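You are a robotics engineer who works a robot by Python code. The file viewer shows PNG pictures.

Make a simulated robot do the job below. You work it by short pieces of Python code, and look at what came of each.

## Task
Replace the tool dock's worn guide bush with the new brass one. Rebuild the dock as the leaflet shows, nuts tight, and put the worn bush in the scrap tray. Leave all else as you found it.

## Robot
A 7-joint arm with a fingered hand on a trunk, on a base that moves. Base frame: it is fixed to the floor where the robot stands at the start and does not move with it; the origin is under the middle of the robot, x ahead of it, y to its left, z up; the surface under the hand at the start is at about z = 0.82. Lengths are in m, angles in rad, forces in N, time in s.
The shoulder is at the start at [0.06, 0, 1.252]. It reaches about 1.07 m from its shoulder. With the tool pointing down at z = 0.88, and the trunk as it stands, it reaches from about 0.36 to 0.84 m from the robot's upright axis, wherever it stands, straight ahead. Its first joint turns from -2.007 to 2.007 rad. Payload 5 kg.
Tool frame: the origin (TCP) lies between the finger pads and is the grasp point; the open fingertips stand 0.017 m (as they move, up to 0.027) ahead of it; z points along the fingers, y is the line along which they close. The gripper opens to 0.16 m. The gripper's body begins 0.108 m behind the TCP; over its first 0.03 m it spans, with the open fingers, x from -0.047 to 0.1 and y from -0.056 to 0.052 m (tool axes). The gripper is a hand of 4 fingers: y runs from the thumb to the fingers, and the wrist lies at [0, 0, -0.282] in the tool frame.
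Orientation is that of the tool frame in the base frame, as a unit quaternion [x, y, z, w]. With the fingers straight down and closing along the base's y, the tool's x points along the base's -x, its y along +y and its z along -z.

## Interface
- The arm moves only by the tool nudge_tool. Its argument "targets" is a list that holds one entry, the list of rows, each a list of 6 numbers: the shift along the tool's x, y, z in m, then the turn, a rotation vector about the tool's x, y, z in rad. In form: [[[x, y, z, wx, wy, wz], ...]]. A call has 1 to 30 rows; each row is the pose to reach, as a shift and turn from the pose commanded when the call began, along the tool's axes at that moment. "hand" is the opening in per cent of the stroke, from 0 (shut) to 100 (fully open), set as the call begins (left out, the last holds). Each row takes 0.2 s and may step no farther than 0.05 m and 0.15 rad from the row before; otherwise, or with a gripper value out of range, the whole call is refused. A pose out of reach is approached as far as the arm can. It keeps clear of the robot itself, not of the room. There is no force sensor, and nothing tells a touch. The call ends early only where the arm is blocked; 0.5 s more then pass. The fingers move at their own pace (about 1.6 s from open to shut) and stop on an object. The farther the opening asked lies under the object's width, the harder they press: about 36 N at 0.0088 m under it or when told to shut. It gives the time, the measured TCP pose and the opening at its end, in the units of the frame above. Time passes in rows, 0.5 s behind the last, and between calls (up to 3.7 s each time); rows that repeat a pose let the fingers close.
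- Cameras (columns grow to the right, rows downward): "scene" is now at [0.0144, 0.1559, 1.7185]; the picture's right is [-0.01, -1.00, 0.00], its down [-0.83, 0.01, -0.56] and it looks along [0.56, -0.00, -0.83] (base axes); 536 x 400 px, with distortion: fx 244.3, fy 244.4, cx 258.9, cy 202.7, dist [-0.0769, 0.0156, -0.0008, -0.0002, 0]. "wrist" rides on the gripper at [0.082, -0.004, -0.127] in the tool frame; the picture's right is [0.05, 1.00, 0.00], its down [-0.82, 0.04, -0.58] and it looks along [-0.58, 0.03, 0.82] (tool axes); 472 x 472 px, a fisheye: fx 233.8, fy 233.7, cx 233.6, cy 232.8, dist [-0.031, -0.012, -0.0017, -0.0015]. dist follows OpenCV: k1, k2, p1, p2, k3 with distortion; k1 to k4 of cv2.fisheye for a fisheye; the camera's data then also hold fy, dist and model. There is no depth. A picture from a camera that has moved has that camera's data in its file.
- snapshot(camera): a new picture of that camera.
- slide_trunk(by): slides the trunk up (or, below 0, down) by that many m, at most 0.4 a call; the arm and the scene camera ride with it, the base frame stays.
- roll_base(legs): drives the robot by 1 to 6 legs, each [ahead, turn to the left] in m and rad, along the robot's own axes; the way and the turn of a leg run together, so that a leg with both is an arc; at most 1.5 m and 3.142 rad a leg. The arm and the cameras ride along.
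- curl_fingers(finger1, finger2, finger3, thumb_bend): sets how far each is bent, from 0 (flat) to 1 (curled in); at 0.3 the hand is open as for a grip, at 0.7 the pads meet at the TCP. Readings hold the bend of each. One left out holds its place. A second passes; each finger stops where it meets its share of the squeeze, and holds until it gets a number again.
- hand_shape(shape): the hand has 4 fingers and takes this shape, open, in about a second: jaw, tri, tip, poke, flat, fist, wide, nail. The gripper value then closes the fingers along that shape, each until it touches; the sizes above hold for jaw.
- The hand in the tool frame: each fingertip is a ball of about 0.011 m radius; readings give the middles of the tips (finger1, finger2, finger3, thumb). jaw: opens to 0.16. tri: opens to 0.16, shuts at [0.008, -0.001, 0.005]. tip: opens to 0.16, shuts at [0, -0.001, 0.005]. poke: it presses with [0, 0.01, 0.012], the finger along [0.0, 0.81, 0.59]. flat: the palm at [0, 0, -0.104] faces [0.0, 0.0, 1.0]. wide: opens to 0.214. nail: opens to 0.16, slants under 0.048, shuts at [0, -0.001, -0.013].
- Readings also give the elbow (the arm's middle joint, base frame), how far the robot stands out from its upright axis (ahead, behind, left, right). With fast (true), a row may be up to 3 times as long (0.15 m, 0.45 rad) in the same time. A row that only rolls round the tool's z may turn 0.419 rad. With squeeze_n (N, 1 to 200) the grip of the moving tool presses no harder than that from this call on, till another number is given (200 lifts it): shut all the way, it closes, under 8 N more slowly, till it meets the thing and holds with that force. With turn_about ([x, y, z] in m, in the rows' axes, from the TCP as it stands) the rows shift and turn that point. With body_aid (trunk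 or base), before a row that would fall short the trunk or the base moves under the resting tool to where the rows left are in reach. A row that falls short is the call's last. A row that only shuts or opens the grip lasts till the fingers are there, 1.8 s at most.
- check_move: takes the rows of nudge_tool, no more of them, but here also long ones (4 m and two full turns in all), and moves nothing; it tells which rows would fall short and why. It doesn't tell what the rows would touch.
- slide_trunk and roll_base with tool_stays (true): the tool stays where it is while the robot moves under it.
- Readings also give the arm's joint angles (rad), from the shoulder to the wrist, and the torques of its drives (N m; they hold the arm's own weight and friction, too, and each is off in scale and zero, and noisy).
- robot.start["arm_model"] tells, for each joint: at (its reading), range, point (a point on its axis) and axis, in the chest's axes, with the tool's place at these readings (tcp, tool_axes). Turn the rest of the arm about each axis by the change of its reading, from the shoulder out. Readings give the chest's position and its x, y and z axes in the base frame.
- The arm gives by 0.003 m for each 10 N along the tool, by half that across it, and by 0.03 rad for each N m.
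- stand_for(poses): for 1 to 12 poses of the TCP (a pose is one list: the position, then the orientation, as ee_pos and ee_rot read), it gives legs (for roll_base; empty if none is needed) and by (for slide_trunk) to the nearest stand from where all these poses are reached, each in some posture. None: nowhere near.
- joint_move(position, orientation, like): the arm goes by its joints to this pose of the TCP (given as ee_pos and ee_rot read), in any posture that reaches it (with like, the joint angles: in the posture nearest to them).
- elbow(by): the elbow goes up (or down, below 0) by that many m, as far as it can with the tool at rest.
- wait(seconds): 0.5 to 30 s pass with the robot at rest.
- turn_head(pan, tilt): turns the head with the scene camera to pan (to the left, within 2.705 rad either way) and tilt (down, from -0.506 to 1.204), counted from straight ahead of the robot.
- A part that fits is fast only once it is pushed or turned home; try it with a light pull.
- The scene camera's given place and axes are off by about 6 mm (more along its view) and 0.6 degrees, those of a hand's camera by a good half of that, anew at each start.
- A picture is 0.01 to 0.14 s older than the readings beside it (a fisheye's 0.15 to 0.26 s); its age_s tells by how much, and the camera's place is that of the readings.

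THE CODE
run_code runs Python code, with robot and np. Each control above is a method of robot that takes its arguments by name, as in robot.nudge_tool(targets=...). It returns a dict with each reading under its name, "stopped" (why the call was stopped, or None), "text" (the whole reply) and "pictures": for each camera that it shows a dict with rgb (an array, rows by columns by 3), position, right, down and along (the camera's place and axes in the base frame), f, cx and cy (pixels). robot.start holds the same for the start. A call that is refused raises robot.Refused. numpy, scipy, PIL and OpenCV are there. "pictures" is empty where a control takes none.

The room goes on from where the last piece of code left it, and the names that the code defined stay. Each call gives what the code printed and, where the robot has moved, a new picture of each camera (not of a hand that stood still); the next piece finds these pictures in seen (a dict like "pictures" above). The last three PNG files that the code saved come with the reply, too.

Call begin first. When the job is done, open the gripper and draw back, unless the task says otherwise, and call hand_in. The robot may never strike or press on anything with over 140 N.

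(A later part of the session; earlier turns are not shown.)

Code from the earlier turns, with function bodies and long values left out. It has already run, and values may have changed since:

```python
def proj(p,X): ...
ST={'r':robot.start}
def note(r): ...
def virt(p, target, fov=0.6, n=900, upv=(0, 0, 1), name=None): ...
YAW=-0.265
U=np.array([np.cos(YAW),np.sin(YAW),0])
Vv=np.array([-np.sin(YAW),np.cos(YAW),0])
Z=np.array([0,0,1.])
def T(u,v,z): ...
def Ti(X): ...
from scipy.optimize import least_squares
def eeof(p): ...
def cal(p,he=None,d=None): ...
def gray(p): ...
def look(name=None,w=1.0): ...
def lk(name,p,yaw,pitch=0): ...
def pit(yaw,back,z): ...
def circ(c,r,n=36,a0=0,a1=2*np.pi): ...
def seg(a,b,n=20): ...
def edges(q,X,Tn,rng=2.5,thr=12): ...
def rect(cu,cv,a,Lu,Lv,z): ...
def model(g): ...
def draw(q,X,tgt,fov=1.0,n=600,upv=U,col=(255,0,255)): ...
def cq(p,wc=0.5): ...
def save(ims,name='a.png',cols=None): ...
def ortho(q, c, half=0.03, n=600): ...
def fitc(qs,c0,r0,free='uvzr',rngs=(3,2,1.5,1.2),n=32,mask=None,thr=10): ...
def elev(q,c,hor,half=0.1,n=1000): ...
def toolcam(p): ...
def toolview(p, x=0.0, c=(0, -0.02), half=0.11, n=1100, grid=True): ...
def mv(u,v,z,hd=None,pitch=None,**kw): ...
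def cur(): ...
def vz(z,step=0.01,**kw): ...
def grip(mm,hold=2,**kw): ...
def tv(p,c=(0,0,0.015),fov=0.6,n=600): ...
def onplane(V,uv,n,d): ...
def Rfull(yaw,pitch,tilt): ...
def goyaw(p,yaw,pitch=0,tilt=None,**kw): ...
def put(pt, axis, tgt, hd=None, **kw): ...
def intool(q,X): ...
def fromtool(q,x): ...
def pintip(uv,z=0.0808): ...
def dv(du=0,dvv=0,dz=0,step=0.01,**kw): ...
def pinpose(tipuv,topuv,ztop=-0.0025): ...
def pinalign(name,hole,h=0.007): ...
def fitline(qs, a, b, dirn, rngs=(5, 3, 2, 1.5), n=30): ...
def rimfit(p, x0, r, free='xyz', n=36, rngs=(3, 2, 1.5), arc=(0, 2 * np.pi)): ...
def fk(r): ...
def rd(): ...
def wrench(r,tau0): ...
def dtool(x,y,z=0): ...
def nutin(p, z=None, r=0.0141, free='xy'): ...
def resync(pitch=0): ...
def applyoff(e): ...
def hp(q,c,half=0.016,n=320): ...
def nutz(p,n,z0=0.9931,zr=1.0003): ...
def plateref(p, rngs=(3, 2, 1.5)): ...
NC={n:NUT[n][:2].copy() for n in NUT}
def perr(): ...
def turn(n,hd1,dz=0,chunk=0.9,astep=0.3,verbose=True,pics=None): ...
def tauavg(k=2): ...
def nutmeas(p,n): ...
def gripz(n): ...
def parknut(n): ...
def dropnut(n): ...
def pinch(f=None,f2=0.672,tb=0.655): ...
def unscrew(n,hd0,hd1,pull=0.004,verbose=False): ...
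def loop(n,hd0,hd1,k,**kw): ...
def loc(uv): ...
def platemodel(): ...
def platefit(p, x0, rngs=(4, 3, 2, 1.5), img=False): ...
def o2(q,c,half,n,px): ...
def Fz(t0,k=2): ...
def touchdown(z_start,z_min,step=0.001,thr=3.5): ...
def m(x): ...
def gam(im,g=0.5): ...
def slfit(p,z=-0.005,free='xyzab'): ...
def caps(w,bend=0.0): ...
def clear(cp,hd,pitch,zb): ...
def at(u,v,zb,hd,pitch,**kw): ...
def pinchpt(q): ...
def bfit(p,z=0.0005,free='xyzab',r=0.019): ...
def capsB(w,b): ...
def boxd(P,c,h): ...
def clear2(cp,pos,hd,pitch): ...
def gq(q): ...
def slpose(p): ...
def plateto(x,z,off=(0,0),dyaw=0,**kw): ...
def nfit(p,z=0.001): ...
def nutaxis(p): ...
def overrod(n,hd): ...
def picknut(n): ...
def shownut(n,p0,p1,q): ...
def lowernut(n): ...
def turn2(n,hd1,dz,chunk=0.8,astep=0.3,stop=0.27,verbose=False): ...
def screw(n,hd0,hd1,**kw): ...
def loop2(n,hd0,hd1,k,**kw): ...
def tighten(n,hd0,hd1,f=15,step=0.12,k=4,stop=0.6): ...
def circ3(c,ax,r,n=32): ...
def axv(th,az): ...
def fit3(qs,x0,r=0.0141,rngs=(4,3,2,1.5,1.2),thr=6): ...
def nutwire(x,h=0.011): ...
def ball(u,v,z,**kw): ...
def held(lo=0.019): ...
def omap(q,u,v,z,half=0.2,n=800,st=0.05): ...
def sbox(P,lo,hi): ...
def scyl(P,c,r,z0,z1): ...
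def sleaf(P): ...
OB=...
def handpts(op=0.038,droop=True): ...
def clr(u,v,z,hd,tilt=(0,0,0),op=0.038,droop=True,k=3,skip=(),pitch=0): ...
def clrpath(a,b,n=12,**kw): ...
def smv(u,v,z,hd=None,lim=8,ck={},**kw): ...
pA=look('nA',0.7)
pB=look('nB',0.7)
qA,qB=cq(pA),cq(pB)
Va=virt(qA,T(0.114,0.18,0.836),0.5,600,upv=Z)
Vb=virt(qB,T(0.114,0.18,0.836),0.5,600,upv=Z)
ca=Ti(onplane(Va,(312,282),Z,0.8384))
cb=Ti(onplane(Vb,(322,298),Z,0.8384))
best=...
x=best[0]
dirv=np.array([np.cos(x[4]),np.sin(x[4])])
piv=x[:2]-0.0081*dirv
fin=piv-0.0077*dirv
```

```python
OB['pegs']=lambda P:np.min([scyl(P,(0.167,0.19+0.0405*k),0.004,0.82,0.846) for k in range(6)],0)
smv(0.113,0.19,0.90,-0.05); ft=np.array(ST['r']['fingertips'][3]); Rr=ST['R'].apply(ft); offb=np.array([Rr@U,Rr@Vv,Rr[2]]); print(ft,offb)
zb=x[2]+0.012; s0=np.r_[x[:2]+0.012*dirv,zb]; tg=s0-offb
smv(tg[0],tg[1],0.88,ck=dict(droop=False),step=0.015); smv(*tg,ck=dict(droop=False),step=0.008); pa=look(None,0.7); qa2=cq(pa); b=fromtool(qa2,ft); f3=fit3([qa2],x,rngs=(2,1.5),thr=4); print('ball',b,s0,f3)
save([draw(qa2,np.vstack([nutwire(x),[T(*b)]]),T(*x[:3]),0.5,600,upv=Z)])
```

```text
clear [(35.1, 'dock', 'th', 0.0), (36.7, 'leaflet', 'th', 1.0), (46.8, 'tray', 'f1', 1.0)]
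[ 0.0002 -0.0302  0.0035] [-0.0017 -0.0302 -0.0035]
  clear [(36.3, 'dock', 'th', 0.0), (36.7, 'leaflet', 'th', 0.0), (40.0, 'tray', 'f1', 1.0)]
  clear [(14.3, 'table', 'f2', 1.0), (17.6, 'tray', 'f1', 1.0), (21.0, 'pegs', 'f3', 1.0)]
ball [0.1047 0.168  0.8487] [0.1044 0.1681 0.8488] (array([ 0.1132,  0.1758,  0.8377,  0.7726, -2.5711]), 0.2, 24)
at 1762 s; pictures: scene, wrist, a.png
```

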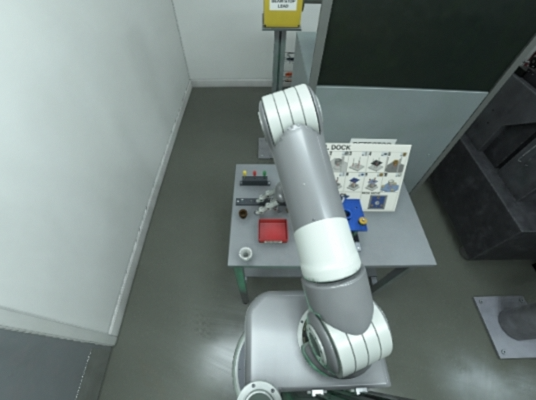

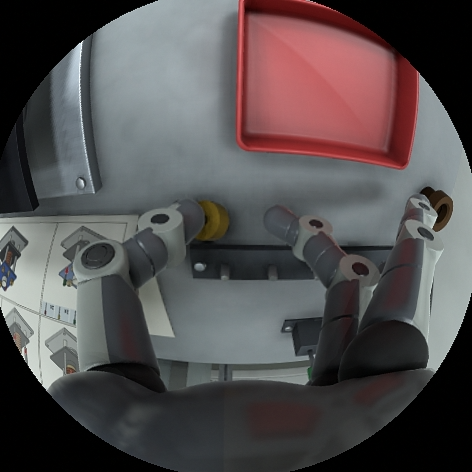

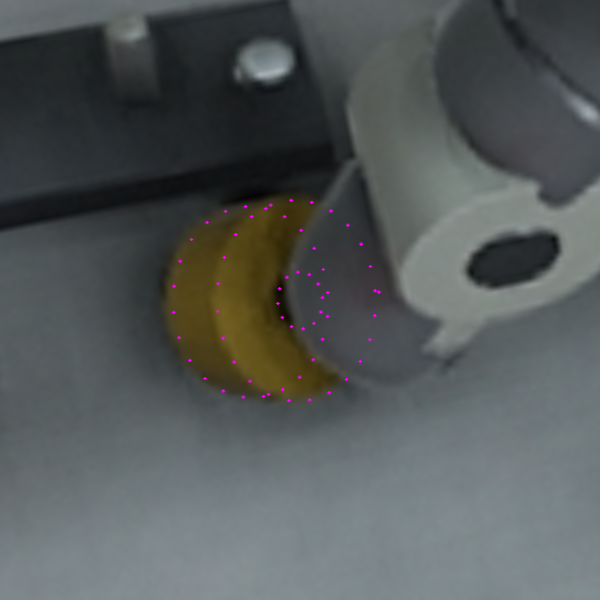

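```python
L=[]
for s_ in (0.003,0.0,-0.003):
    tg=np.r_[x[:2]+s_*dirv,zb+0.0007]-offb; mv(*tg,step=0.001); pk=look(None,0.5); L.append(virt(cq(pk),T(0.12,0.182,0.836),0.5,500,upv=Z)['rgb'])
save(L)
```

```text
at 1768 s; pictures: scene, wrist, a.png
```

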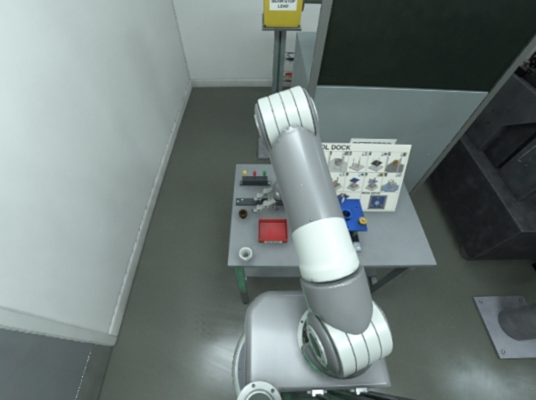

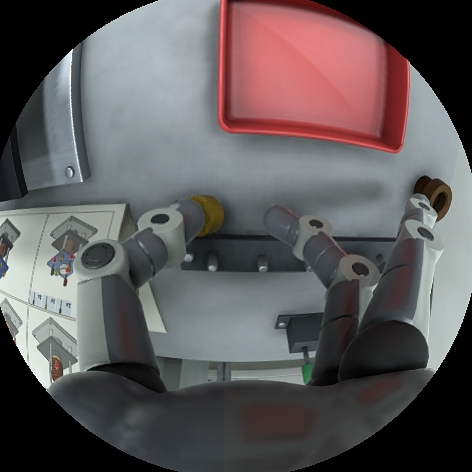

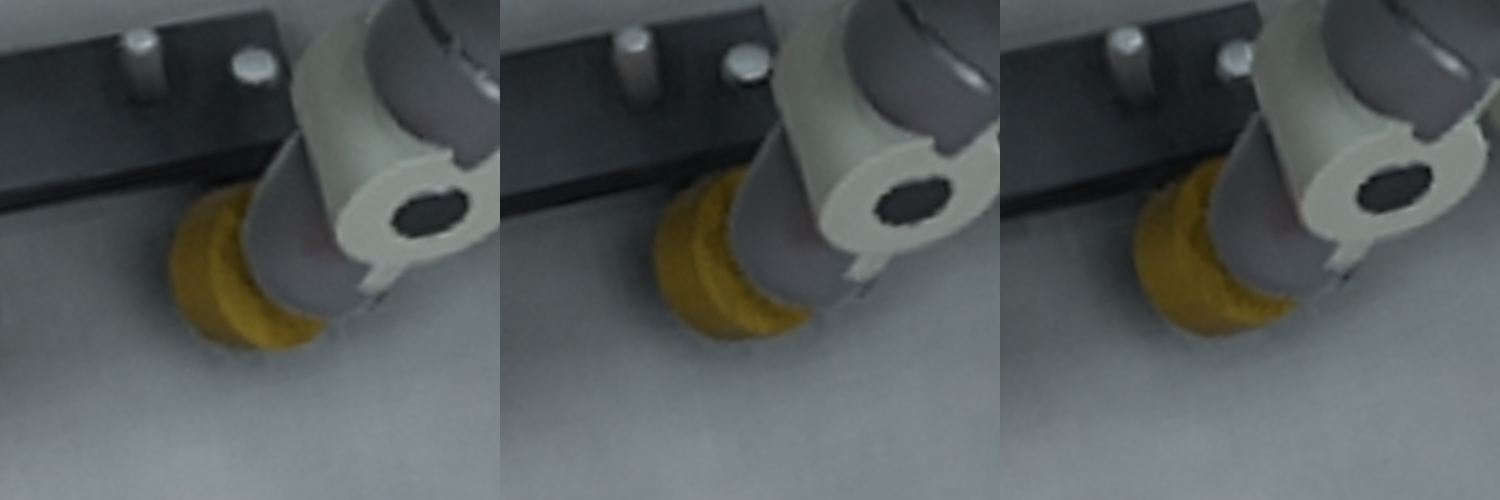

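```python
L=[]
for s_,dz in ((-0.005,0.001),(-0.007,0.0015)):
    tg=np.r_[x[:2]+s_*dirv,zb+dz]-offb; mv(*tg,step=0.001); pk=look(None,0.5); L.append(virt(cq(pk),T(0.12,0.182,0.836),0.5,500,upv=Z)['rgb']); print(perr())
save(L); rd()
```

```text
[ 1.2 -0.1  0.4]
[ 1.  -0.4  0.2]
  t 1770.6 w 0.0374 bend [0.01, 0.61, 0.01, 0.61] tips [[0.0298, 0.1254, -0.0145], [0.0001, 0.0282, 0.0052], [-0.0297, 0.1245, -0.0157], [0.0001, -0.0316, 0.0045]] tau [-0.45, -25.18, -4.52, -6.97, 0.12, 0.23, 0.05]
at 1771 s; pictures: scene, wrist, a.png
```

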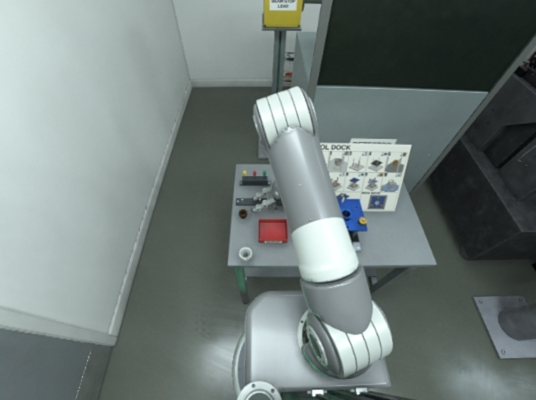

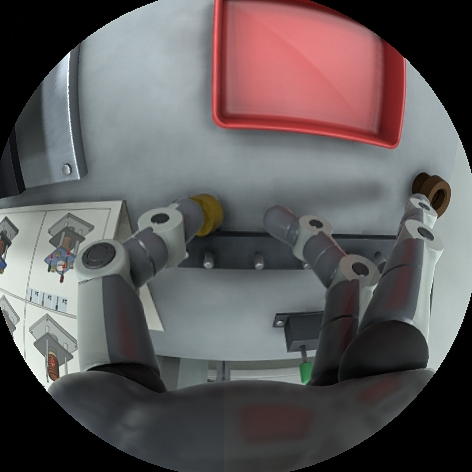

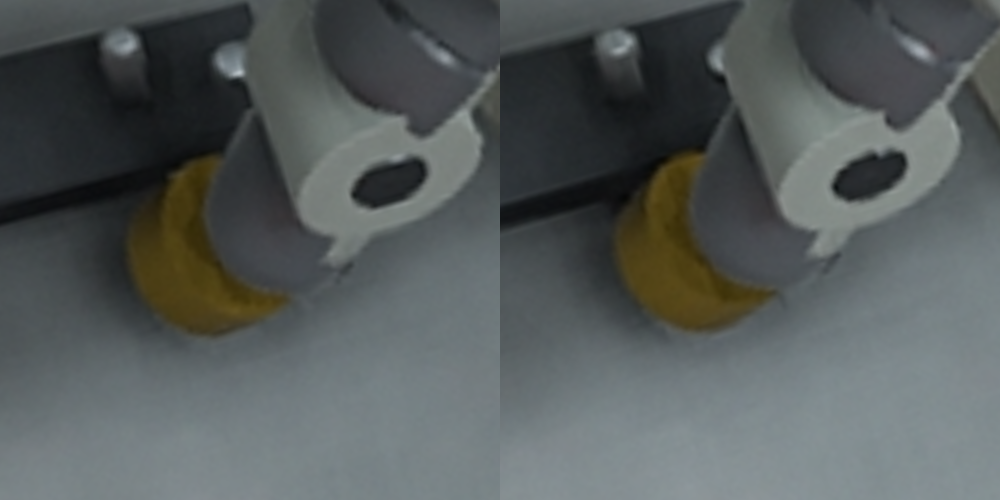

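```python
qk=cq(pk); b=fromtool(qk,ST['r']['fingertips'][3]); print('ball',b)
V=virt(qk,T(0.12,0.182,0.836),0.3,800,upv=Z)
def fit4(q,x0,ballc,rngs=(3,2,1.5,1.2),thr=3):
    x=np.array(x0,float)
    def model(y):
        a=axv(*y[3:5]); c=T(*y[:3]); X1,T1=circ3(c,a,0.0141,48); X2,T2=circ3(c-a*0.0112,a,0.0141,48); return np.vstack([X1,X2]),np.vstack([T1,T2]),c,a
    for rng in rngs:
        X,Tn,c,a=model(x); e,nn,ok=edges(q,X,Tn,rng,thr)
        d=X-q['position']; d/=np.linalg.norm(d,axis=1)[:,None]
        for bc,br in ballc:
            w=T(*bc)-q['position']; ok&=np.linalg.norm(w-(d@w)[:,None]*d,axis=1)>br
        rad=X[48:]-(c-a*0.0112); ok[48:]&=(rad*d[48:]).sum(1)<-0.001
        so=least_squares(lambda y:((proj(q,model(y)[0][ok])-e[ok])*nn[ok]).sum(1),x,loss='cauchy',f_scale=0.3,x_scale=[.001,.001,.001,.05,.05]); x=so.x
    return np.round(x,4),round(float(np.median(abs(so.fun))),2),len(so.fun)
bc=[(b,0.0125),(fromtool(qk,(0,-0.038,-0.005)),0.013)]
rs=[fit4(qk,(u_,v_,0.839,th,az),bc) for u_,v_ in ((0.119,0.179),(0.122,0.178),(0.121,0.182)) for th,az in ((0.6,-1.8),(0.6,-1.4),(0.75,-1.6))]
for r_ in rs: print(r_)
xk=min([r_ for r_ in rs if r_[2]>25],key=lambda r_:r_[1])[0]
save([gam(V['rgb']),draw(qk,nutwire(xk),T(0.12,0.182,0.836),0.3,800,upv=Z)])
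```

```text
ball [0.1182 0.1795 0.8491]
(array([ 0.1226,  0.1781,  0.8306,  0.8582, -1.6342]), 0.23, 22)
(array([ 0.1192,  0.1769,  0.8376,  0.6559, -1.459 ]), 0.14, 25)
(array([ 0.1238,  0.1771,  0.8291,  0.9195, -1.5996]), 0.24, 29)
(array([ 0.1236,  0.1766,  0.8299,  0.8748, -1.7283]), 0.4, 28)
(array([ 0.1235,  0.1776,  0.8393,  0.5917, -1.2877]), 0.24, 28)
(array([ 0.1259,  0.1765,  0.8283,  0.8245, -1.5153]), 0.22, 25)
(array([ 0.1139,  0.1827,  0.8496,  0.7552, -1.7634]), 0.23, 30)
(array([ 0.1154,  0.1819,  0.8473,  0.7022, -1.7358]), 0.27, 28)
(array([ 0.1149,  0.1823,  0.8484,  0.7663, -1.6894]), 0.3, 30)
at 1771 s; pictures: a.png
```

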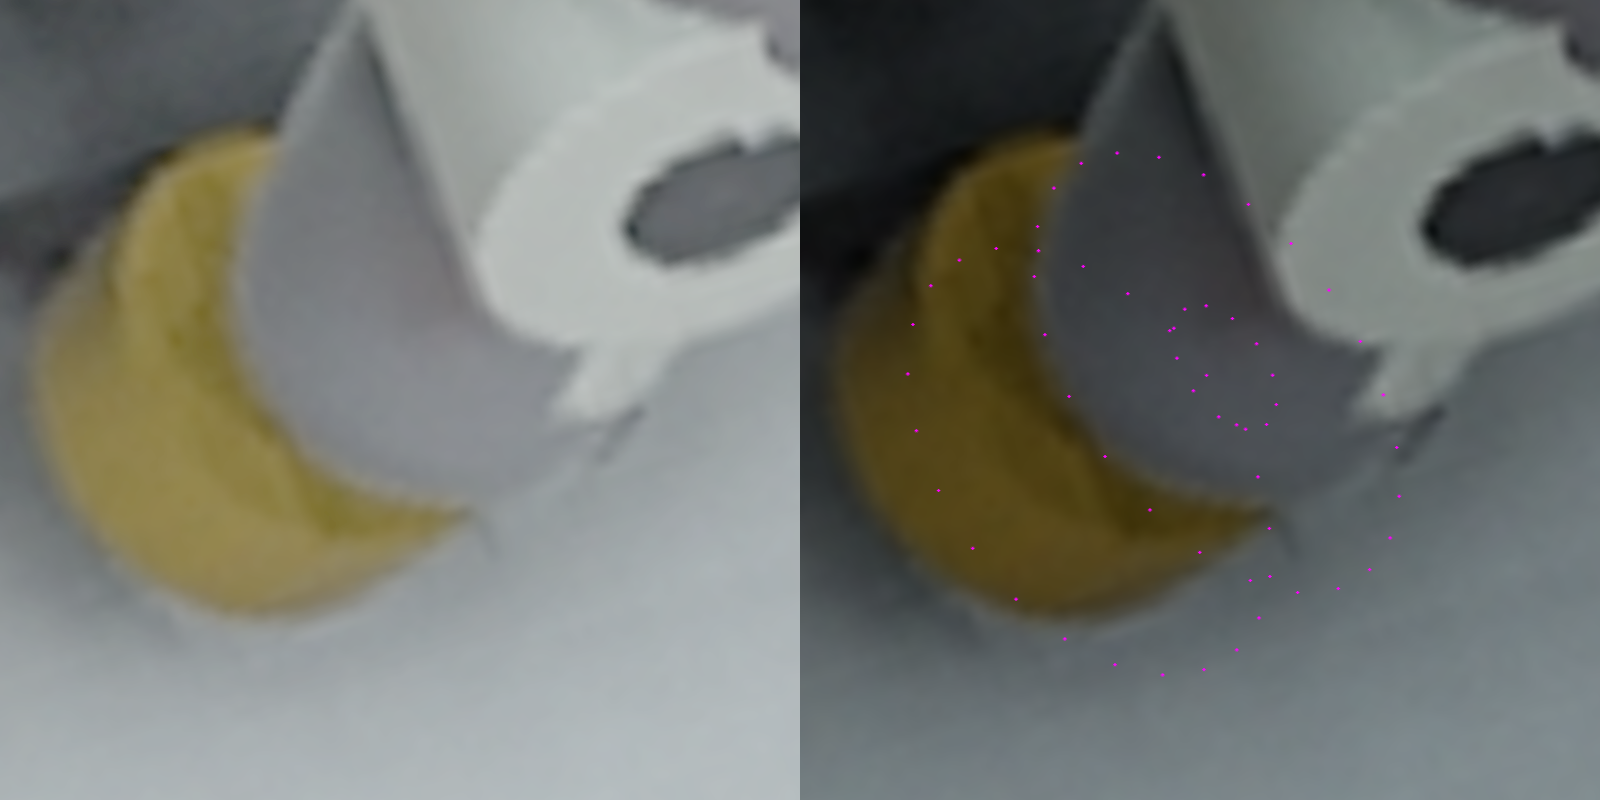

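```python
dv(0,-0.002,0.004,step=0.001); smv(0.115,0.19,0.885,ck=dict(droop=False),step=0.01); pB=look('nB',0.8); smv(0.115,0.19,0.89,-1.1,ck=dict(droop=False),astep=0.2); pA=look('nA',0.7); qA,qB=cq(pA),cq(pB)
Va=virt(qA,T(0.12,0.18,0.836),0.5,600,upv=Z); Vb=virt(qB,T(0.12,0.18,0.836),0.5,600,upv=Z); save([Va['rgb'],Vb['rgb']])
```

```text
clear [(19.8, 'table', 'f2', 0.0), (21.3, 'rail', 'f2', 0.0), (21.8, 'pegs', 'f3', 0.0)]
  clear [(28.6, 'leaflet', 'th', 0.0), (34.0, 'dock', 'th', 0.21), (34.2, 'pegs', 'f2', 1.0)]
at 1776 s; pictures: scene, wrist, a.png
```

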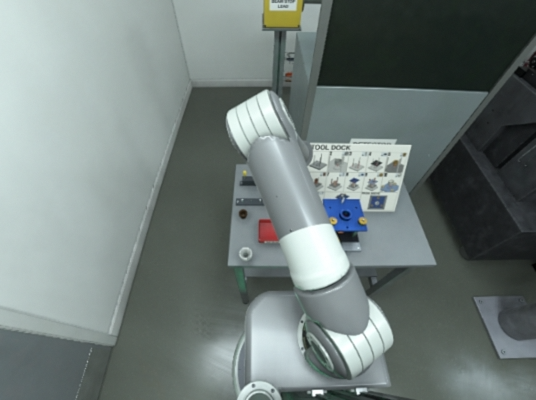

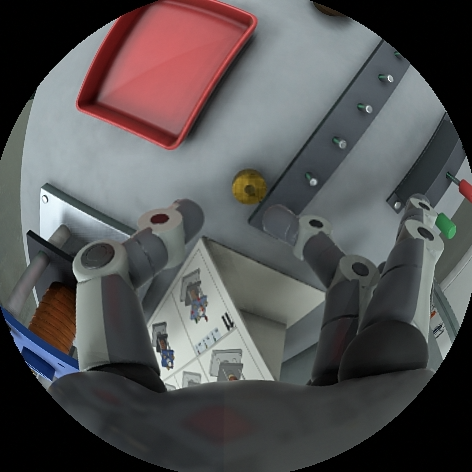

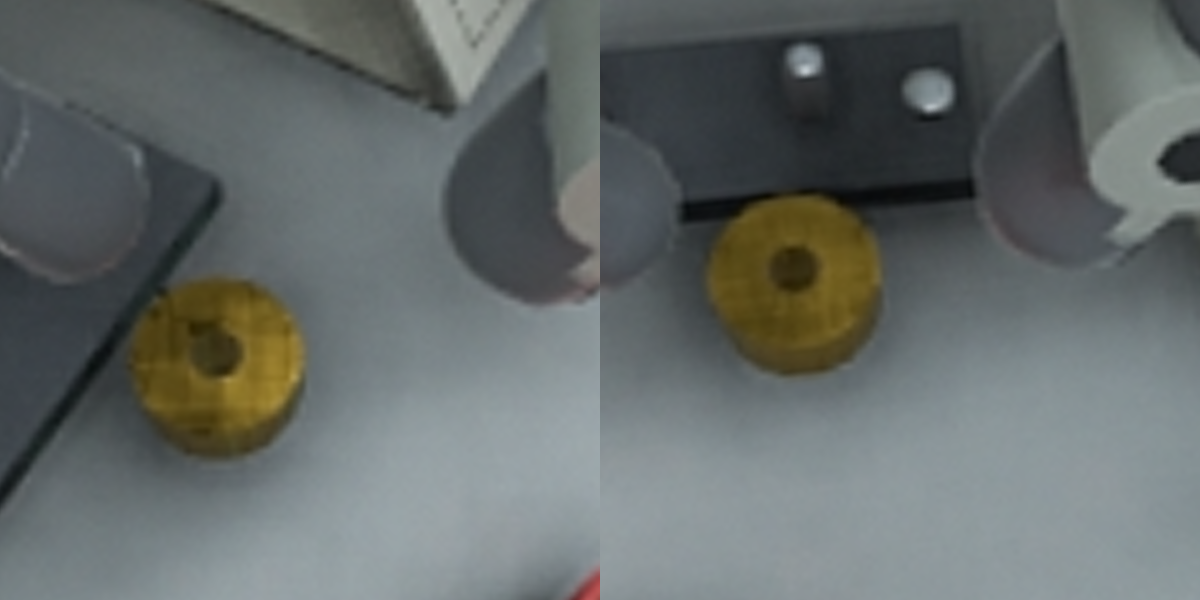

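```python
ca=Ti(onplane(Va,(216,355),Z,0.8375)); cb=Ti(onplane(Vb,(194,268),Z,0.8375)); print(ca,cb)
f=fitc([qA,qB],(ca+cb)/2,0.0141,'uvz',thr=5); print(f, fit3([qA,qB],np.r_[f[0][:3],0.02,0],rngs=(2,1.5))); nb=f[0][:3]
# rail edge and leaflet corner
print('rail corner',Ti(onplane(Va,(219,182),Z,0.827)),Ti(onplane(Vb,(372,180),Z,0.827)),'leaflet corner',Ti(onplane(Va,(456,104),Z,0.8205)))
print('peg',Ti(onplane(Vb,(203,60),Z,0.842)),Ti(onplane(Vb,(208,108),Z,0.827)))
for hd in (-0.3,-0.2,-0.1,0,0.1):
    for ty in (0,0.2,0.3,-0.2,-0.3):
        print(hd,ty,clr(nb[0],nb[1],nb[2],hd,tilt=(0,ty,0),k=4),np.round(Rfull(YAW+hd,0,np.array([0,ty,0.])).apply([0,0,-1])@U,2))
```

```text
[0.1267 0.1963 0.8375] [0.1271 0.1967 0.8375]
(array([0.1263, 0.1965, 0.8386, 0.0141]), 0.19, 64) (array([ 0.1265,  0.1965,  0.8385,  0.0168, -1.3696]), 0.21, 61)
rail corner [0.1477 0.1618 0.827 ] [0.1471 0.1638 0.827 ] leaflet corner [0.1182 0.1191 0.8205]
peg [0.1657 0.1919 0.842 ] [0.1663 0.192  0.827 ]
-0.3 0 [(-0.4, 'rail', 'f2'), (0.6, 'table', 'f2'), (6.8, 'pegs', 'f3'), (15.3, 'leaflet', 'th')] 0.0
-0.3 0.2 [(-6.4, 'rail', 'f3'), (0.7, 'table', 'f2'), (2.0, 'leaflet', 'body'), (6.7, 'pegs', 'f3')] 0.19
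-0.3 0.3 [(-9.3, 'leaflet', 'body'), (-9.3, 'rail', 'f3'), (-0.8, 'table', 'f3'), (6.8, 'pegs', 'f3')] 0.28
-0.3 -0.2 [(-1.6, 'rail', 'f2'), (0.7, 'table', 'f2'), (7.6, 'pegs', 'f3'), (17.7, 'leaflet', 'th')] -0.19
-0.3 -0.3 [(-2.1, 'rail', 'f2'), (-0.8, 'table', 'f1'), (8.3, 'pegs', 'f3'), (18.7, 'leaflet', 'th')] -0.28
-0.2 0 [(-0.4, 'rail', 'f3'), (0.6, 'table', 'f2'), (2.2, 'pegs', 'f3'), (11.6, 'leaflet', 'th')] 0.0
-0.2 0.2 [(-6.4, 'rail', 'f3'), (0.7, 'table', 'f2'), (1.0, 'leaflet', 'body'), (1.6, 'pegs', 'f3')] 0.19
-0.2 0.3 [(-9.3, 'rail', 'f3'), (-5.5, 'leaflet', 'body'), (-0.8, 'table', 'f3'), (1.8, 'pegs', 'f3')] 0.29
-0.2 -0.2 [(0.7, 'table', 'f2'), (1.1, 'rail', 'f2'), (4.7, 'pegs', 'f3'), (14.4, 'leaflet', 'th')] -0.19
-0.2 -0.3 [(-0.8, 'table', 'f1'), (0.5, 'rail', 'f2'), (4.6, 'pegs', 'f3'), (15.3, 'leaflet', 'th')] -0.29
-0.1 0 [(-1.7, 'pegs', 'f3'), (-0.4, 'rail', 'f3'), (0.6, 'table', 'f2'), (7.8, 'leaflet', 'th')] 0.0
-0.1 0.2 [(-6.4, 'rail', 'f3'), (-6.1, 'pegs', 'f3'), (0.7, 'table', 'f2'), (2.3, 'leaflet', 'th')] 0.2
-0.1 0.3 [(-9.3, 'rail', 'f3'), (-8.4, 'pegs', 'f3'), (-1.8, 'leaflet', 'th'), (-0.8, 'table', 'f3')] 0.29
-0.1 -0.2 [(-1.5, 'pegs', 'f3'), (0.7, 'table', 'f2'), (3.8, 'rail', 'f2'), (11.0, 'leaflet', 'th')] -0.2
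-0.1 -0.3 [(-1.2, 'pegs', 'f3'), (-0.8, 'table', 'f1'), (3.3, 'rail', 'f2'), (12.3, 'leaflet', 'th')] -0.29
0 0 [(-0.4, 'pegs', 'f3'), (-0.4, 'rail', 'f3'), (0.6, 'table', 'f2'), (4.0, 'leaflet', 'th')] 0.0
0 0.2 [(-6.4, 'rail', 'f3'), (-3.2, 'pegs', 'f3'), (-2.3, 'leaflet', 'th'), (0.7, 'table', 'f2')] 0.2
0 0.3 [(-9.3, 'rail', 'f3'), (-6.8, 'leaflet', 'th'), (-6.7, 'pegs', 'f3'), (-0.8, 'table', 'f3')] 0.3
0 -0.2 [(0.2, 'pegs', 'f3'), (0.7, 'table', 'f2'), (5.5, 'rail', 'f3'), (7.8, 'leaflet', 'th')] -0.2
0 -0.3 [(-0.8, 'table', 'f1'), (1.1, 'pegs', 'f3'), (6.1, 'rail', 'f2'), (8.9, 'leaflet', 'th')] -0.3
0.1 0 [(-0.4, 'rail', 'f3'), (0.3, 'leaflet', 'th'), (0.6, 'table', 'f2'), (7.3, 'pegs', 'f3')] 0.0
0.1 0.2 [(-6.9, 'leaflet', 'th'), (-6.4, 'rail', 'f3'), (0.7, 'table', 'f2'), (4.6, 'pegs', 'f3')] 0.2
0.1 0.3 [(-10.5, 'leaflet', 'th'), (-9.3, 'rail', 'f3'), (-0.8, 'table', 'f3'), (1.8, 'pegs', 'f3')] 0.29
0.1 -0.2 [(0.7, 'table', 'f2'), (4.2, 'leaflet', 'th'), (4.8, 'rail', 'th'), (7.9, 'tray', 'f1')] -0.2
0.1 -0.3 [(-0.8, 'table', 'f1'), (4.5, 'rail', 'th'), (4.8, 'tray', 'f1'), (5.6, 'leaflet', 'th')] -0.29
at 1776 s; pictures: none, as the robot has not moved
```

```python
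OB['pegs']=lambda P:np.min([scyl(P,(0.166,0.192+0.0405*k),0.004,0.82,0.844) for k in range(6)],0)
OB['rail']=lambda P:sbox(P,(0.146,0.161,0.82),(0.187,0.43,0.828))
TL=np.array([0,-0.16,0]); HD=0.09; Rg=Rfull(YAW+HD,0,TL); axn=Rg.inv().apply([0,0,-1.]); print(axn)
def t2u(X): X=np.array(X); return np.array([X@U,X@Vv,X[2]])
pc=np.array([0,-0.001,0.005]); tg=np.r_[nb[:2],nb[2]-0.005]-t2u(Rg.apply(pc)); print(tg,clr(*tg,HD,tilt=TL,k=5))
smv(0.115,0.197,0.90,HD,astep=0.14); smv(tg[0],tg[1],0.865,HD,tilt=TL,ck=dict(tilt=TL,droop=False),step=0.012); p=look(None,0.7); q=cq(p)
f=fitc([q],nb,0.0141,'uv',thr=5); d=f[0][:2]-fromtool(q,pc)[:2]; print(f,d); assert np.abs(d).max()<0.003
dv(*d); vz(0.8425,0.006); p0=look(None,0.6); q0=cq(p0); f=fitc([q0],f[0][:3],0.0141,'uv',thr=5); d=f[0][:2]-fromtool(q0,pc)[:2]; print(f,d,fromtool(q0,pc))
save([tv(p0,(0,0,0.01),0.7,600)['rgb']]); rd()
```

```text
[0.1593 0.     0.9872]
[0.1254 0.1975 0.8385] [(0.6, 'table', 'f2'), (5.2, 'leaflet', 'th'), (5.3, 'rail', 'f3'), (7.5, 'pegs', 'f3'), (9.1, 'tray', 'f1')]
  clear [(33.3, 'leaflet', 'th', 1.0), (35.0, 'pegs', 'f2', 0.0), (38.7, 'dock', 'th', 0.67)]
  clear [(14.5, 'leaflet', 'th', 1.0), (22.5, 'tray', 'f1', 1.0), (26.2, 'rail', 'th', 1.0)]
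(array([0.1264, 0.1965, 0.8386, 0.0141]), 0.12, 32) [0.0001 0.0003]
(array([0.1261, 0.1968, 0.8386, 0.0141]), 0.11, 32) [-0.0003  0.0001] [0.1264 0.1967 0.8373]
  t 1782.3 w 0.039 bend [0.01, 0.61, 0.01, 0.6] tips [[0.0298, 0.1254, -0.0145], [0.0001, 0.0282, 0.0052], [-0.0297, 0.1245, -0.0157], [-0.0006, -0.0308, 0.0037]] tau [-0.25, -25.52, -3.31, -5.8, 0.01, 0.16, 0.04]
at 1782 s; pictures: scene, wrist, a.png
```

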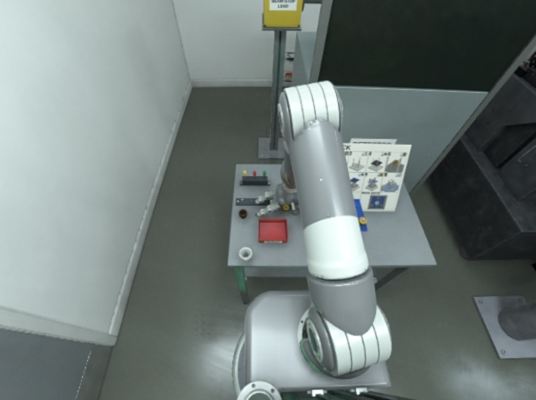

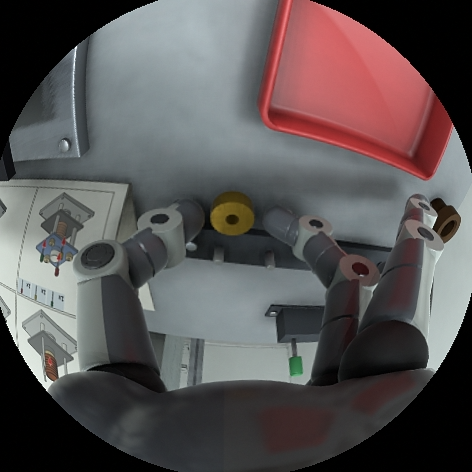

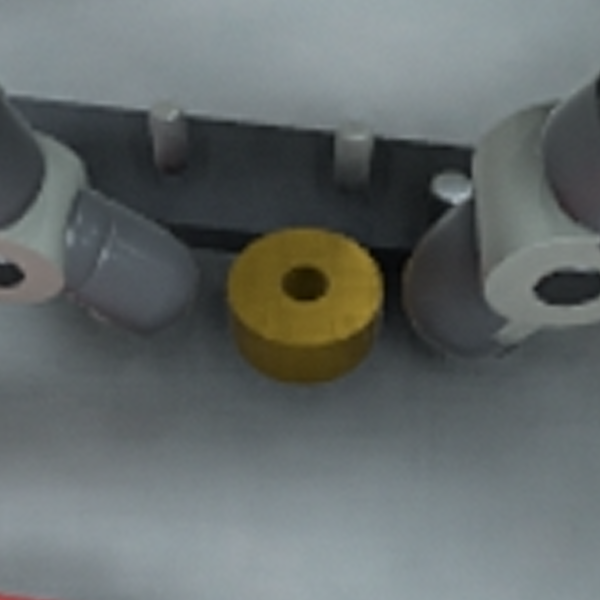

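```python
vz(0.8387,0.003); grip(0,2,squeeze_n=8); print('w',ST['r']['width']); note(robot.curl_fingers(finger1=0,finger3=0)); rd()
dv(dz=0.004,step=0.003); L=[]
def nfit2(p,b=0.16): return rimfit(p,(-0.0008,0,0.0005,0,b),0.0141,'xyzab',rngs=(3,2,1.5,1.2))
for i in range(2):
    pk=look(None,2.5); print(nfit2(pk)); rd(); L.append(pk)
save([tv(k,(0,0,0.005),0.45,500)['rgb'] for k in L])
print(clrpath(np.r_[cur(),HD],(0.12,0.205,0.88,HD),tilt=TL),clrpath((0.12,0.205,0.88,HD),(0.10,0.21,1.04,HD),tilt=TL),clrpath((0.10,0.21,1.04,HD),(*NC['B'],1.04,HD),tilt=TL),clr(*NC['B'],0.996,HD,tilt=TL,op=0.024,k=5))
```

```text
w 0.0233
  t 1785.1 w 0.1413 bend [0.0, 0.65, 0.0, 0.63] tips [[0.03, 0.1261, -0.0172], [0.0, 0.021, 0.0063], [-0.0296, 0.1274, -0.0169], [0.0003, -0.0251, 0.0026]] tau [-0.76, -23.89, -1.39, -5.71, 0.15, 0.24, 0.17]
(array([-0.0003, -0.0009,  0.0008,  0.012 ,  0.1462,  0.0141]), 0.11, 31)
  t 1788.4 w 0.1414 bend [0.0, 0.65, 0.0, 0.63] tips [[0.03, 0.1261, -0.0172], [0.0, 0.021, 0.0063], [-0.0298, 0.1263, -0.0168], [0.0003, -0.0251, 0.0026]] tau [-0.54, -25.34, -2.69, -6.33, 0.15, 0.0, 0.02]
(array([-0.0004, -0.0009,  0.0009,  0.0141,  0.1459,  0.0141]), 0.13, 31)
  t 1790.9 w 0.1414 bend [0.0, 0.65, 0.0, 0.63] tips [[0.03, 0.1261, -0.0172], [0.0, 0.021, 0.0063], [-0.0298, 0.1263, -0.0168], [0.0003, -0.0251, 0.0026]] tau [-0.8, -25.12, -2.5, -6.19, 0.14, -0.04, 0.16]
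[(4.8, 'table', 'f2', 0.0), (6.8, 'leaflet', 'th', 0.0), (7.8, 'pegs', 'f3', 0.0)] [(21.9, 'tray', 'f1', 0.0), (28.5, 'leaflet', 'th', 0.0), (36.3, 'pegs', 'f3', 0.0)] [(25.3, 'rodB', 'th', 0.82), (47.3, 'dock', 'f2', 0.82), (49.5, 'boss', 'f2', 1.0)] [(3.3, 'dock', 'f2'), (7.0, 'rodB', 'f2'), (30.2, 'boss', 'f2'), (39.9, 'nutFL', 'f1'), (69.3, 'nutFR', 'th')]
at 1791 s; pictures: scene, wrist, a.png
```

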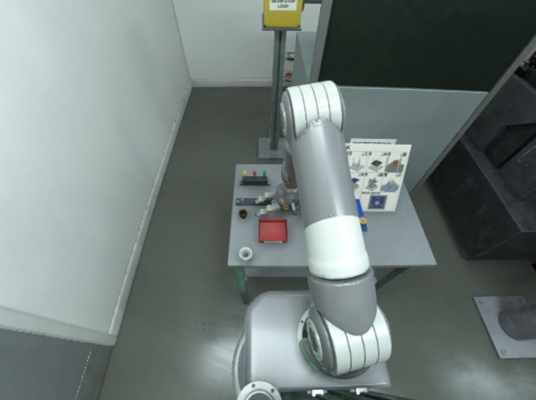

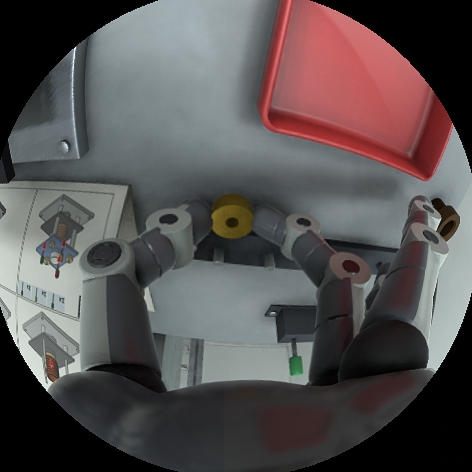

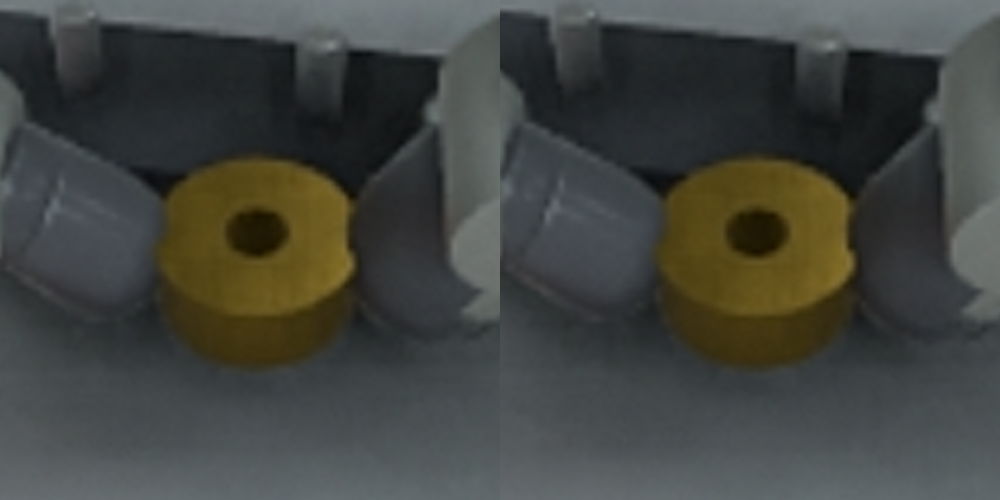

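```python
TL2=np.array([-0.07,0,0]); print(clr(0.112,0.205,0.8384,0.0,tilt=TL2,k=5))
smv(0.111,0.205,cur()[2],0.0,lim=3,ck=dict(tilt=TL,droop=False,op=0.024),step=0.004,astep=0.03); held()
vz(0.8388,0.002); grip(38,3); p=look(None,0.5); q=cq(p); f=fitc([q],np.r_[fromtool(q,pc)[:2],0.8385],0.0141,'uv',thr=5); print(f)
vz(0.843,0.003); nb=f[0][:3]; Rg=Rfull(YAW,0,TL2); tg=np.r_[nb[:2],0.838]-t2u(Rg.apply(pc)); print(tg)
mv(*tg,0.0,tilt=TL2); p0=look(None,0.6); q0=cq(p0); f=fitc([q0],nb,0.0141,'uv',thr=5); d=f[0][:2]-fromtool(q0,pc)[:2]; print(f,d,fromtool(q0,pc),fromtool(q0,ST['r']['fingertips'][1]),fromtool(q0,ST['r']['fingertips'][3]))
save([tv(p0,(0,0,0.01),0.7,600)['rgb']]); rd()
```

```text
[(0.7, 'table', 'th'), (8.2, 'rail', 'f3'), (9.4, 'tray', 'f1'), (9.5, 'pegs', 'f3'), (16.2, 'leaflet', 'th')]
  clear [(4.8, 'table', 'f2', 0.0), (7.4, 'tray', 'f1', 1.0), (9.6, 'leaflet', 'th', 0.0)]
gap 0.0237
(array([0.1109, 0.2044, 0.8385, 0.0141]), 0.09, 32)
[0.1109 0.205  0.8431]
(array([0.1109, 0.2046, 0.8385, 0.0141]), 0.14, 30) [0.0004 0.0009] [0.1106 0.2037 0.8378] [0.1104 0.2338 0.8389] [0.1103 0.1733 0.8364]
  t 1798.4 w 0.0368 bend [0.01, 0.61, 0.01, 0.61] tips [[0.0295, 0.1247, -0.0149], [0.0002, 0.0291, 0.006], [-0.0295, 0.1242, -0.0146], [0.0003, -0.0314, 0.0044]] tau [-0.61, -26.18, -3.95, -5.92, 0.09, 0.16, 0.1]
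at 1798 s; pictures: scene, wrist, a.png
```

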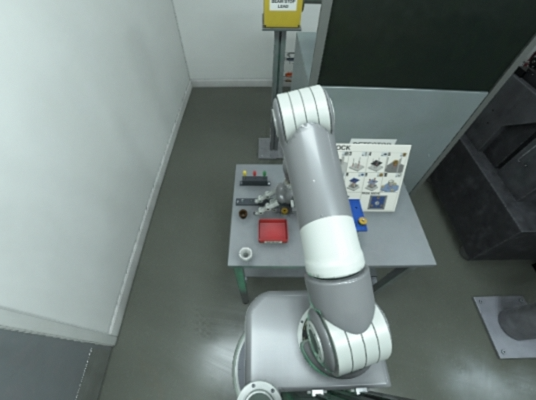

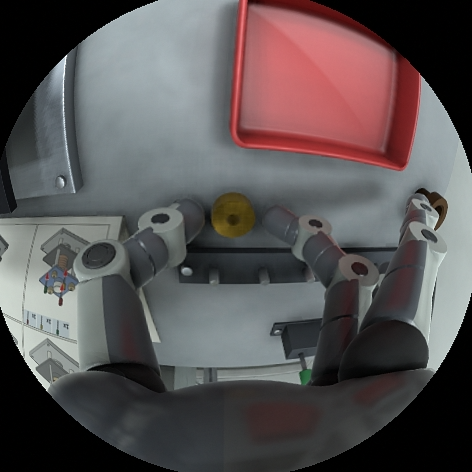

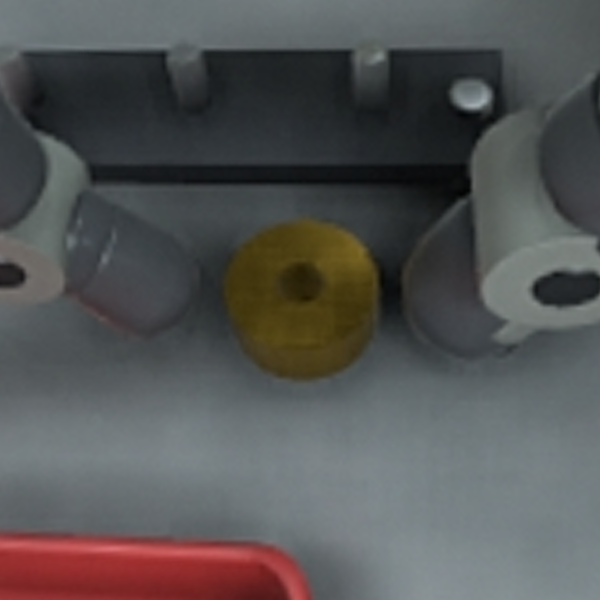

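```python
dv(*d); dv(dz=-0.0046,step=0.003); grip(0,2,squeeze_n=8); print('w',ST['r']['width']); note(robot.curl_fingers(finger1=0,finger3=0)); rd()
dv(dz=0.004,step=0.003); L=[]
def nfit2(p): return rimfit(p,(0,0,0.0,0.07,0),0.0141,'xyzab',rngs=(3,2,1.5,1.2))
for i in range(2):
    pk=look(None,2.0); print(nfit2(pk)); rd(); L.append(pk)
save([tv(k,(0,0,0.005),0.45,500)['rgb'] for k in L])
print(clrpath(np.r_[cur(),0],(0.108,0.21,0.88,0),tilt=TL2),clrpath((0.108,0.21,0.88,0),(0.10,0.21,1.04,0),tilt=TL2),clrpath((0.10,0.21,1.04,0),(*NC['B'],1.04,0),tilt=TL2),clr(*NC['B'],0.996,0,tilt=TL2,op=0.024,k=5))
```

```text
w 0.0248
  t 1802.4 w 0.1241 bend [0.15, 0.66, 0.12, 0.63] tips [[0.0299, 0.1083, -0.0025], [0.0004, 0.0186, 0.0062], [-0.0296, 0.1139, -0.005], [-0.0002, -0.0256, 0.0034]] tau [-1.58, -23.32, -1.93, -6.19, 0.25, 0.42, 0.07]
(array([-0.0006, -0.0028,  0.003 ,  0.0259, -0.0239,  0.0141]), 0.08, 26)
  t 1805.3 w 0.1353 bend [0.06, 0.66, 0.02, 0.63] tips [[0.0293, 0.1202, -0.0104], [-0.0001, 0.0181, 0.0049], [-0.0299, 0.1237, -0.0143], [-0.0006, -0.0267, 0.004]] tau [0.37, -26.29, -3.75, -7.43, 0.04, 0.31, 0.08]
(array([-0.0032, -0.0024,  0.0074,  0.0383, -0.1099,  0.0141]), 0.21, 29)
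  t 1807.3 w 0.1353 bend [0.06, 0.66, 0.02, 0.63] tips [[0.0293, 0.1202, -0.0104], [-0.0001, 0.0181, 0.0049], [-0.0299, 0.1237, -0.0143], [-0.0006, -0.0267, 0.004]] tau [-0.41, -26.09, -3.41, -6.13, 0.02, 0.27, 0.03]
[(4.8, 'table', 'th', 0.0), (9.3, 'tray', 'f1', 0.0), (10.9, 'pegs', 'f3', 0.0)] [(30.9, 'tray', 'f1', 0.0), (38.5, 'leaflet', 'th', 0.0), (39.4, 'pegs', 'f3', 0.0)] [(22.6, 'rodB', 'th', 0.82), (47.5, 'dock', 'th', 0.55), (50.3, 'boss', 'th', 0.91)] [(4.0, 'dock', 'th'), (7.4, 'rodB', 'f2'), (31.4, 'boss', 'f2'), (53.8, 'nutFL', 'f1'), (67.7, 'nutFR', 'th')]
at 1807 s; pictures: scene, wrist, a.png
```

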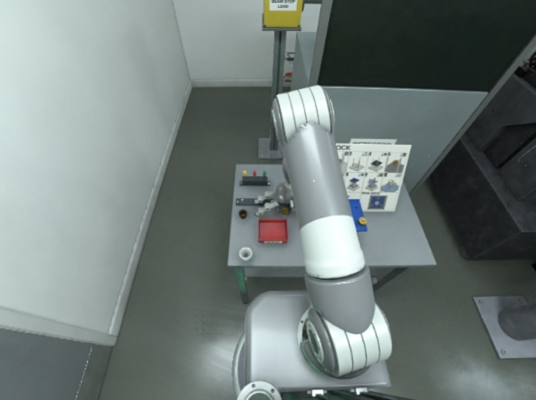

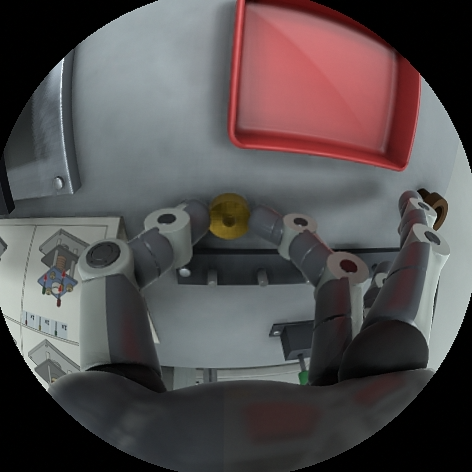

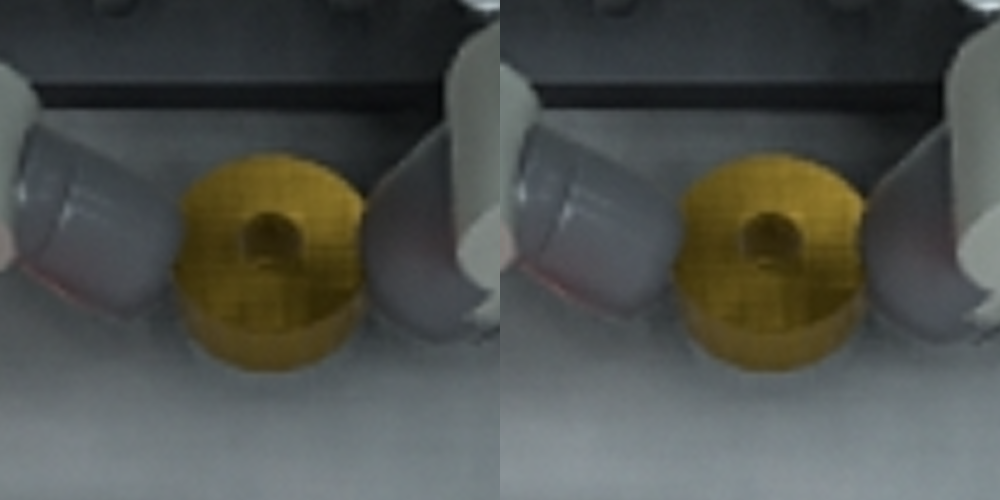

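```python
dv(dz=-0.0032,step=0.002); grip(38,3); dv(dz=0.004); p=look(None,0.6); q=cq(p)
f=fitc([q],np.r_[fromtool(q,pc)[:2],0.8385],0.0141,'uv',thr=5,rngs=(4,3,2,1.5)); d=f[0][:2]-fromtool(q,pc)[:2]; print(f,d,cur()); assert np.abs(d).max()<0.005 and f[2]>24
dv(*d); vz(0.8386,0.003); p0=look(None,0.6); q0=cq(p0); f=fitc([q0],f[0][:3],0.0141,'uv',thr=5); print(f,f[0][:2]-fromtool(q0,pc)[:2],intool(q0,T(*f[0][:3])),nfit2(p0))
grip(0,2,squeeze_n=8); rd(); p1=look(None,0.5); print(nfit2(p1)); dv(dz=0.004,step=0.003); L=[p0,p1]
for i in range(2):
    pk=look(None,2.5); print(nfit2(pk)); rd(); L.append(pk)
save([tv(k,(0,0,0.005),0.45,450)['rgb'] for k in L])
```

```text
(array([0.1109, 0.2046, 0.8385, 0.0141]), 0.12, 32) [-0.0003 -0.    ] [0.1113 0.2059 0.8433]
(array([0.1099, 0.2049, 0.8385, 0.0141]), 0.19, 29) [-0.0008  0.0005] [ 0.0008 -0.0002  0.0012] (array([ 0.0003, -0.0002,  0.0019,  0.057 ,  0.019 ,  0.0141]), 0.14, 30)
  t 1814.4 w 0.0233 bend [0.18, 0.65, 0.19, 0.64] tips [[0.0298, 0.1044, 0.0006], [-0.0004, 0.0202, 0.0068], [-0.0305, 0.1038, -0.0007], [-0.0008, -0.0235, 0.004]] tau [-1.9, -23.81, -1.96, -5.98, 0.4, 0.61, 0.19]
(array([ 0.0004, -0.0007,  0.0022,  0.0715, -0.0005,  0.0141]), 0.14, 27)
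(array([-0.0005, -0.0006,  0.0035,  0.0549,  0.0049,  0.0141]), 0.14, 22)
  t 1818.2 w 0.0222 bend [0.27, 0.65, 0.27, 0.64] tips [[0.0301, 0.0936, 0.0047], [-0.0004, 0.0202, 0.0068], [-0.0307, 0.0949, 0.0042], [-0.0008, -0.0235, 0.004]] tau [-0.33, -25.81, -3.95, -6.63, 0.09, 0.22, 0.09]
(array([ 0.0002, -0.0007,  0.0025,  0.0468,  0.0113,  0.0141]), 0.09, 23)
  t 1820.7 w 0.0222 bend [0.27, 0.65, 0.27, 0.64] tips [[0.0301, 0.0936, 0.0047], [-0.0004, 0.0202, 0.0068], [-0.0307, 0.0949, 0.0042], [-0.0008, -0.0235, 0.004]] tau [-0.46, -26.54, -3.1, -6.63, 0.1, 0.26, 0.05]
at 1821 s; pictures: scene, wrist, a.png
```

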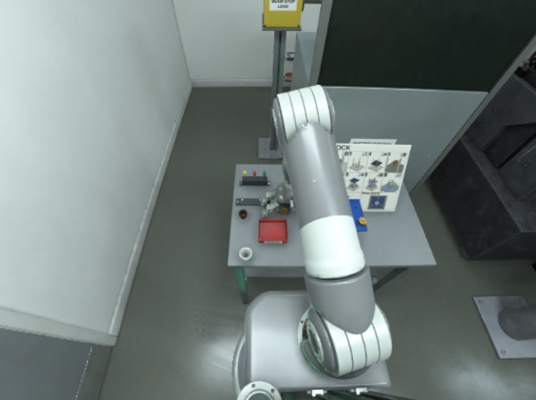

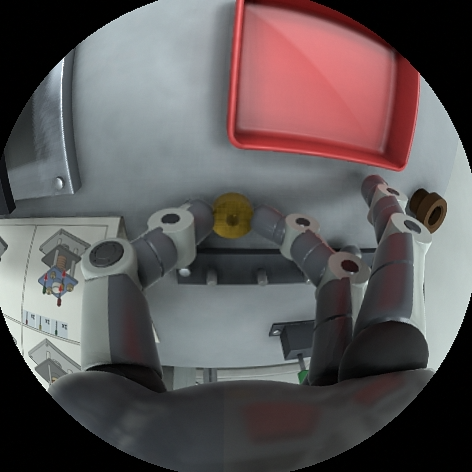

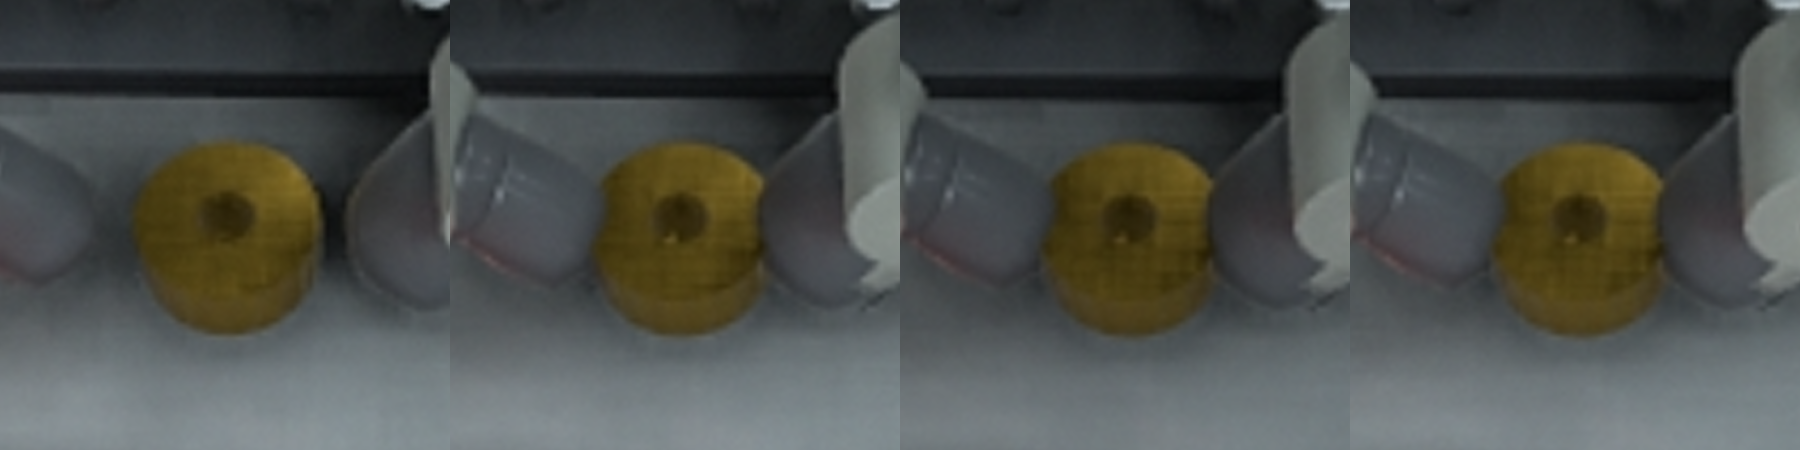

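```python
c=cur()
for k in range(3):
    mv(*(c+[0.004,0.008,0.012]),step=0.02); mv(*(c+[0,-0.004,0.001]),step=0.02)
mv(*c); pk2=look(None,1.0); print(nfit2(pk2)); rd()
save([tv(k,(0,0,0.005),0.45,450)['rgb'] for k in (pk,pk2)])
```

```text
(array([ 0.0006, -0.    ,  0.0019,  0.0577, -0.0068,  0.0141]), 0.14, 24)
  t 1826.3 w 0.0231 bend [0.27, 0.65, 0.27, 0.64] tips [[0.0301, 0.0936, 0.0047], [-0.0005, 0.0216, 0.0064], [-0.0302, 0.0943, 0.0049], [-0.0002, -0.024, 0.0038]] tau [-0.32, -26.21, -3.48, -6.67, 0.2, 0.29, 0.03]
at 1826 s; pictures: scene, wrist, a.png
```

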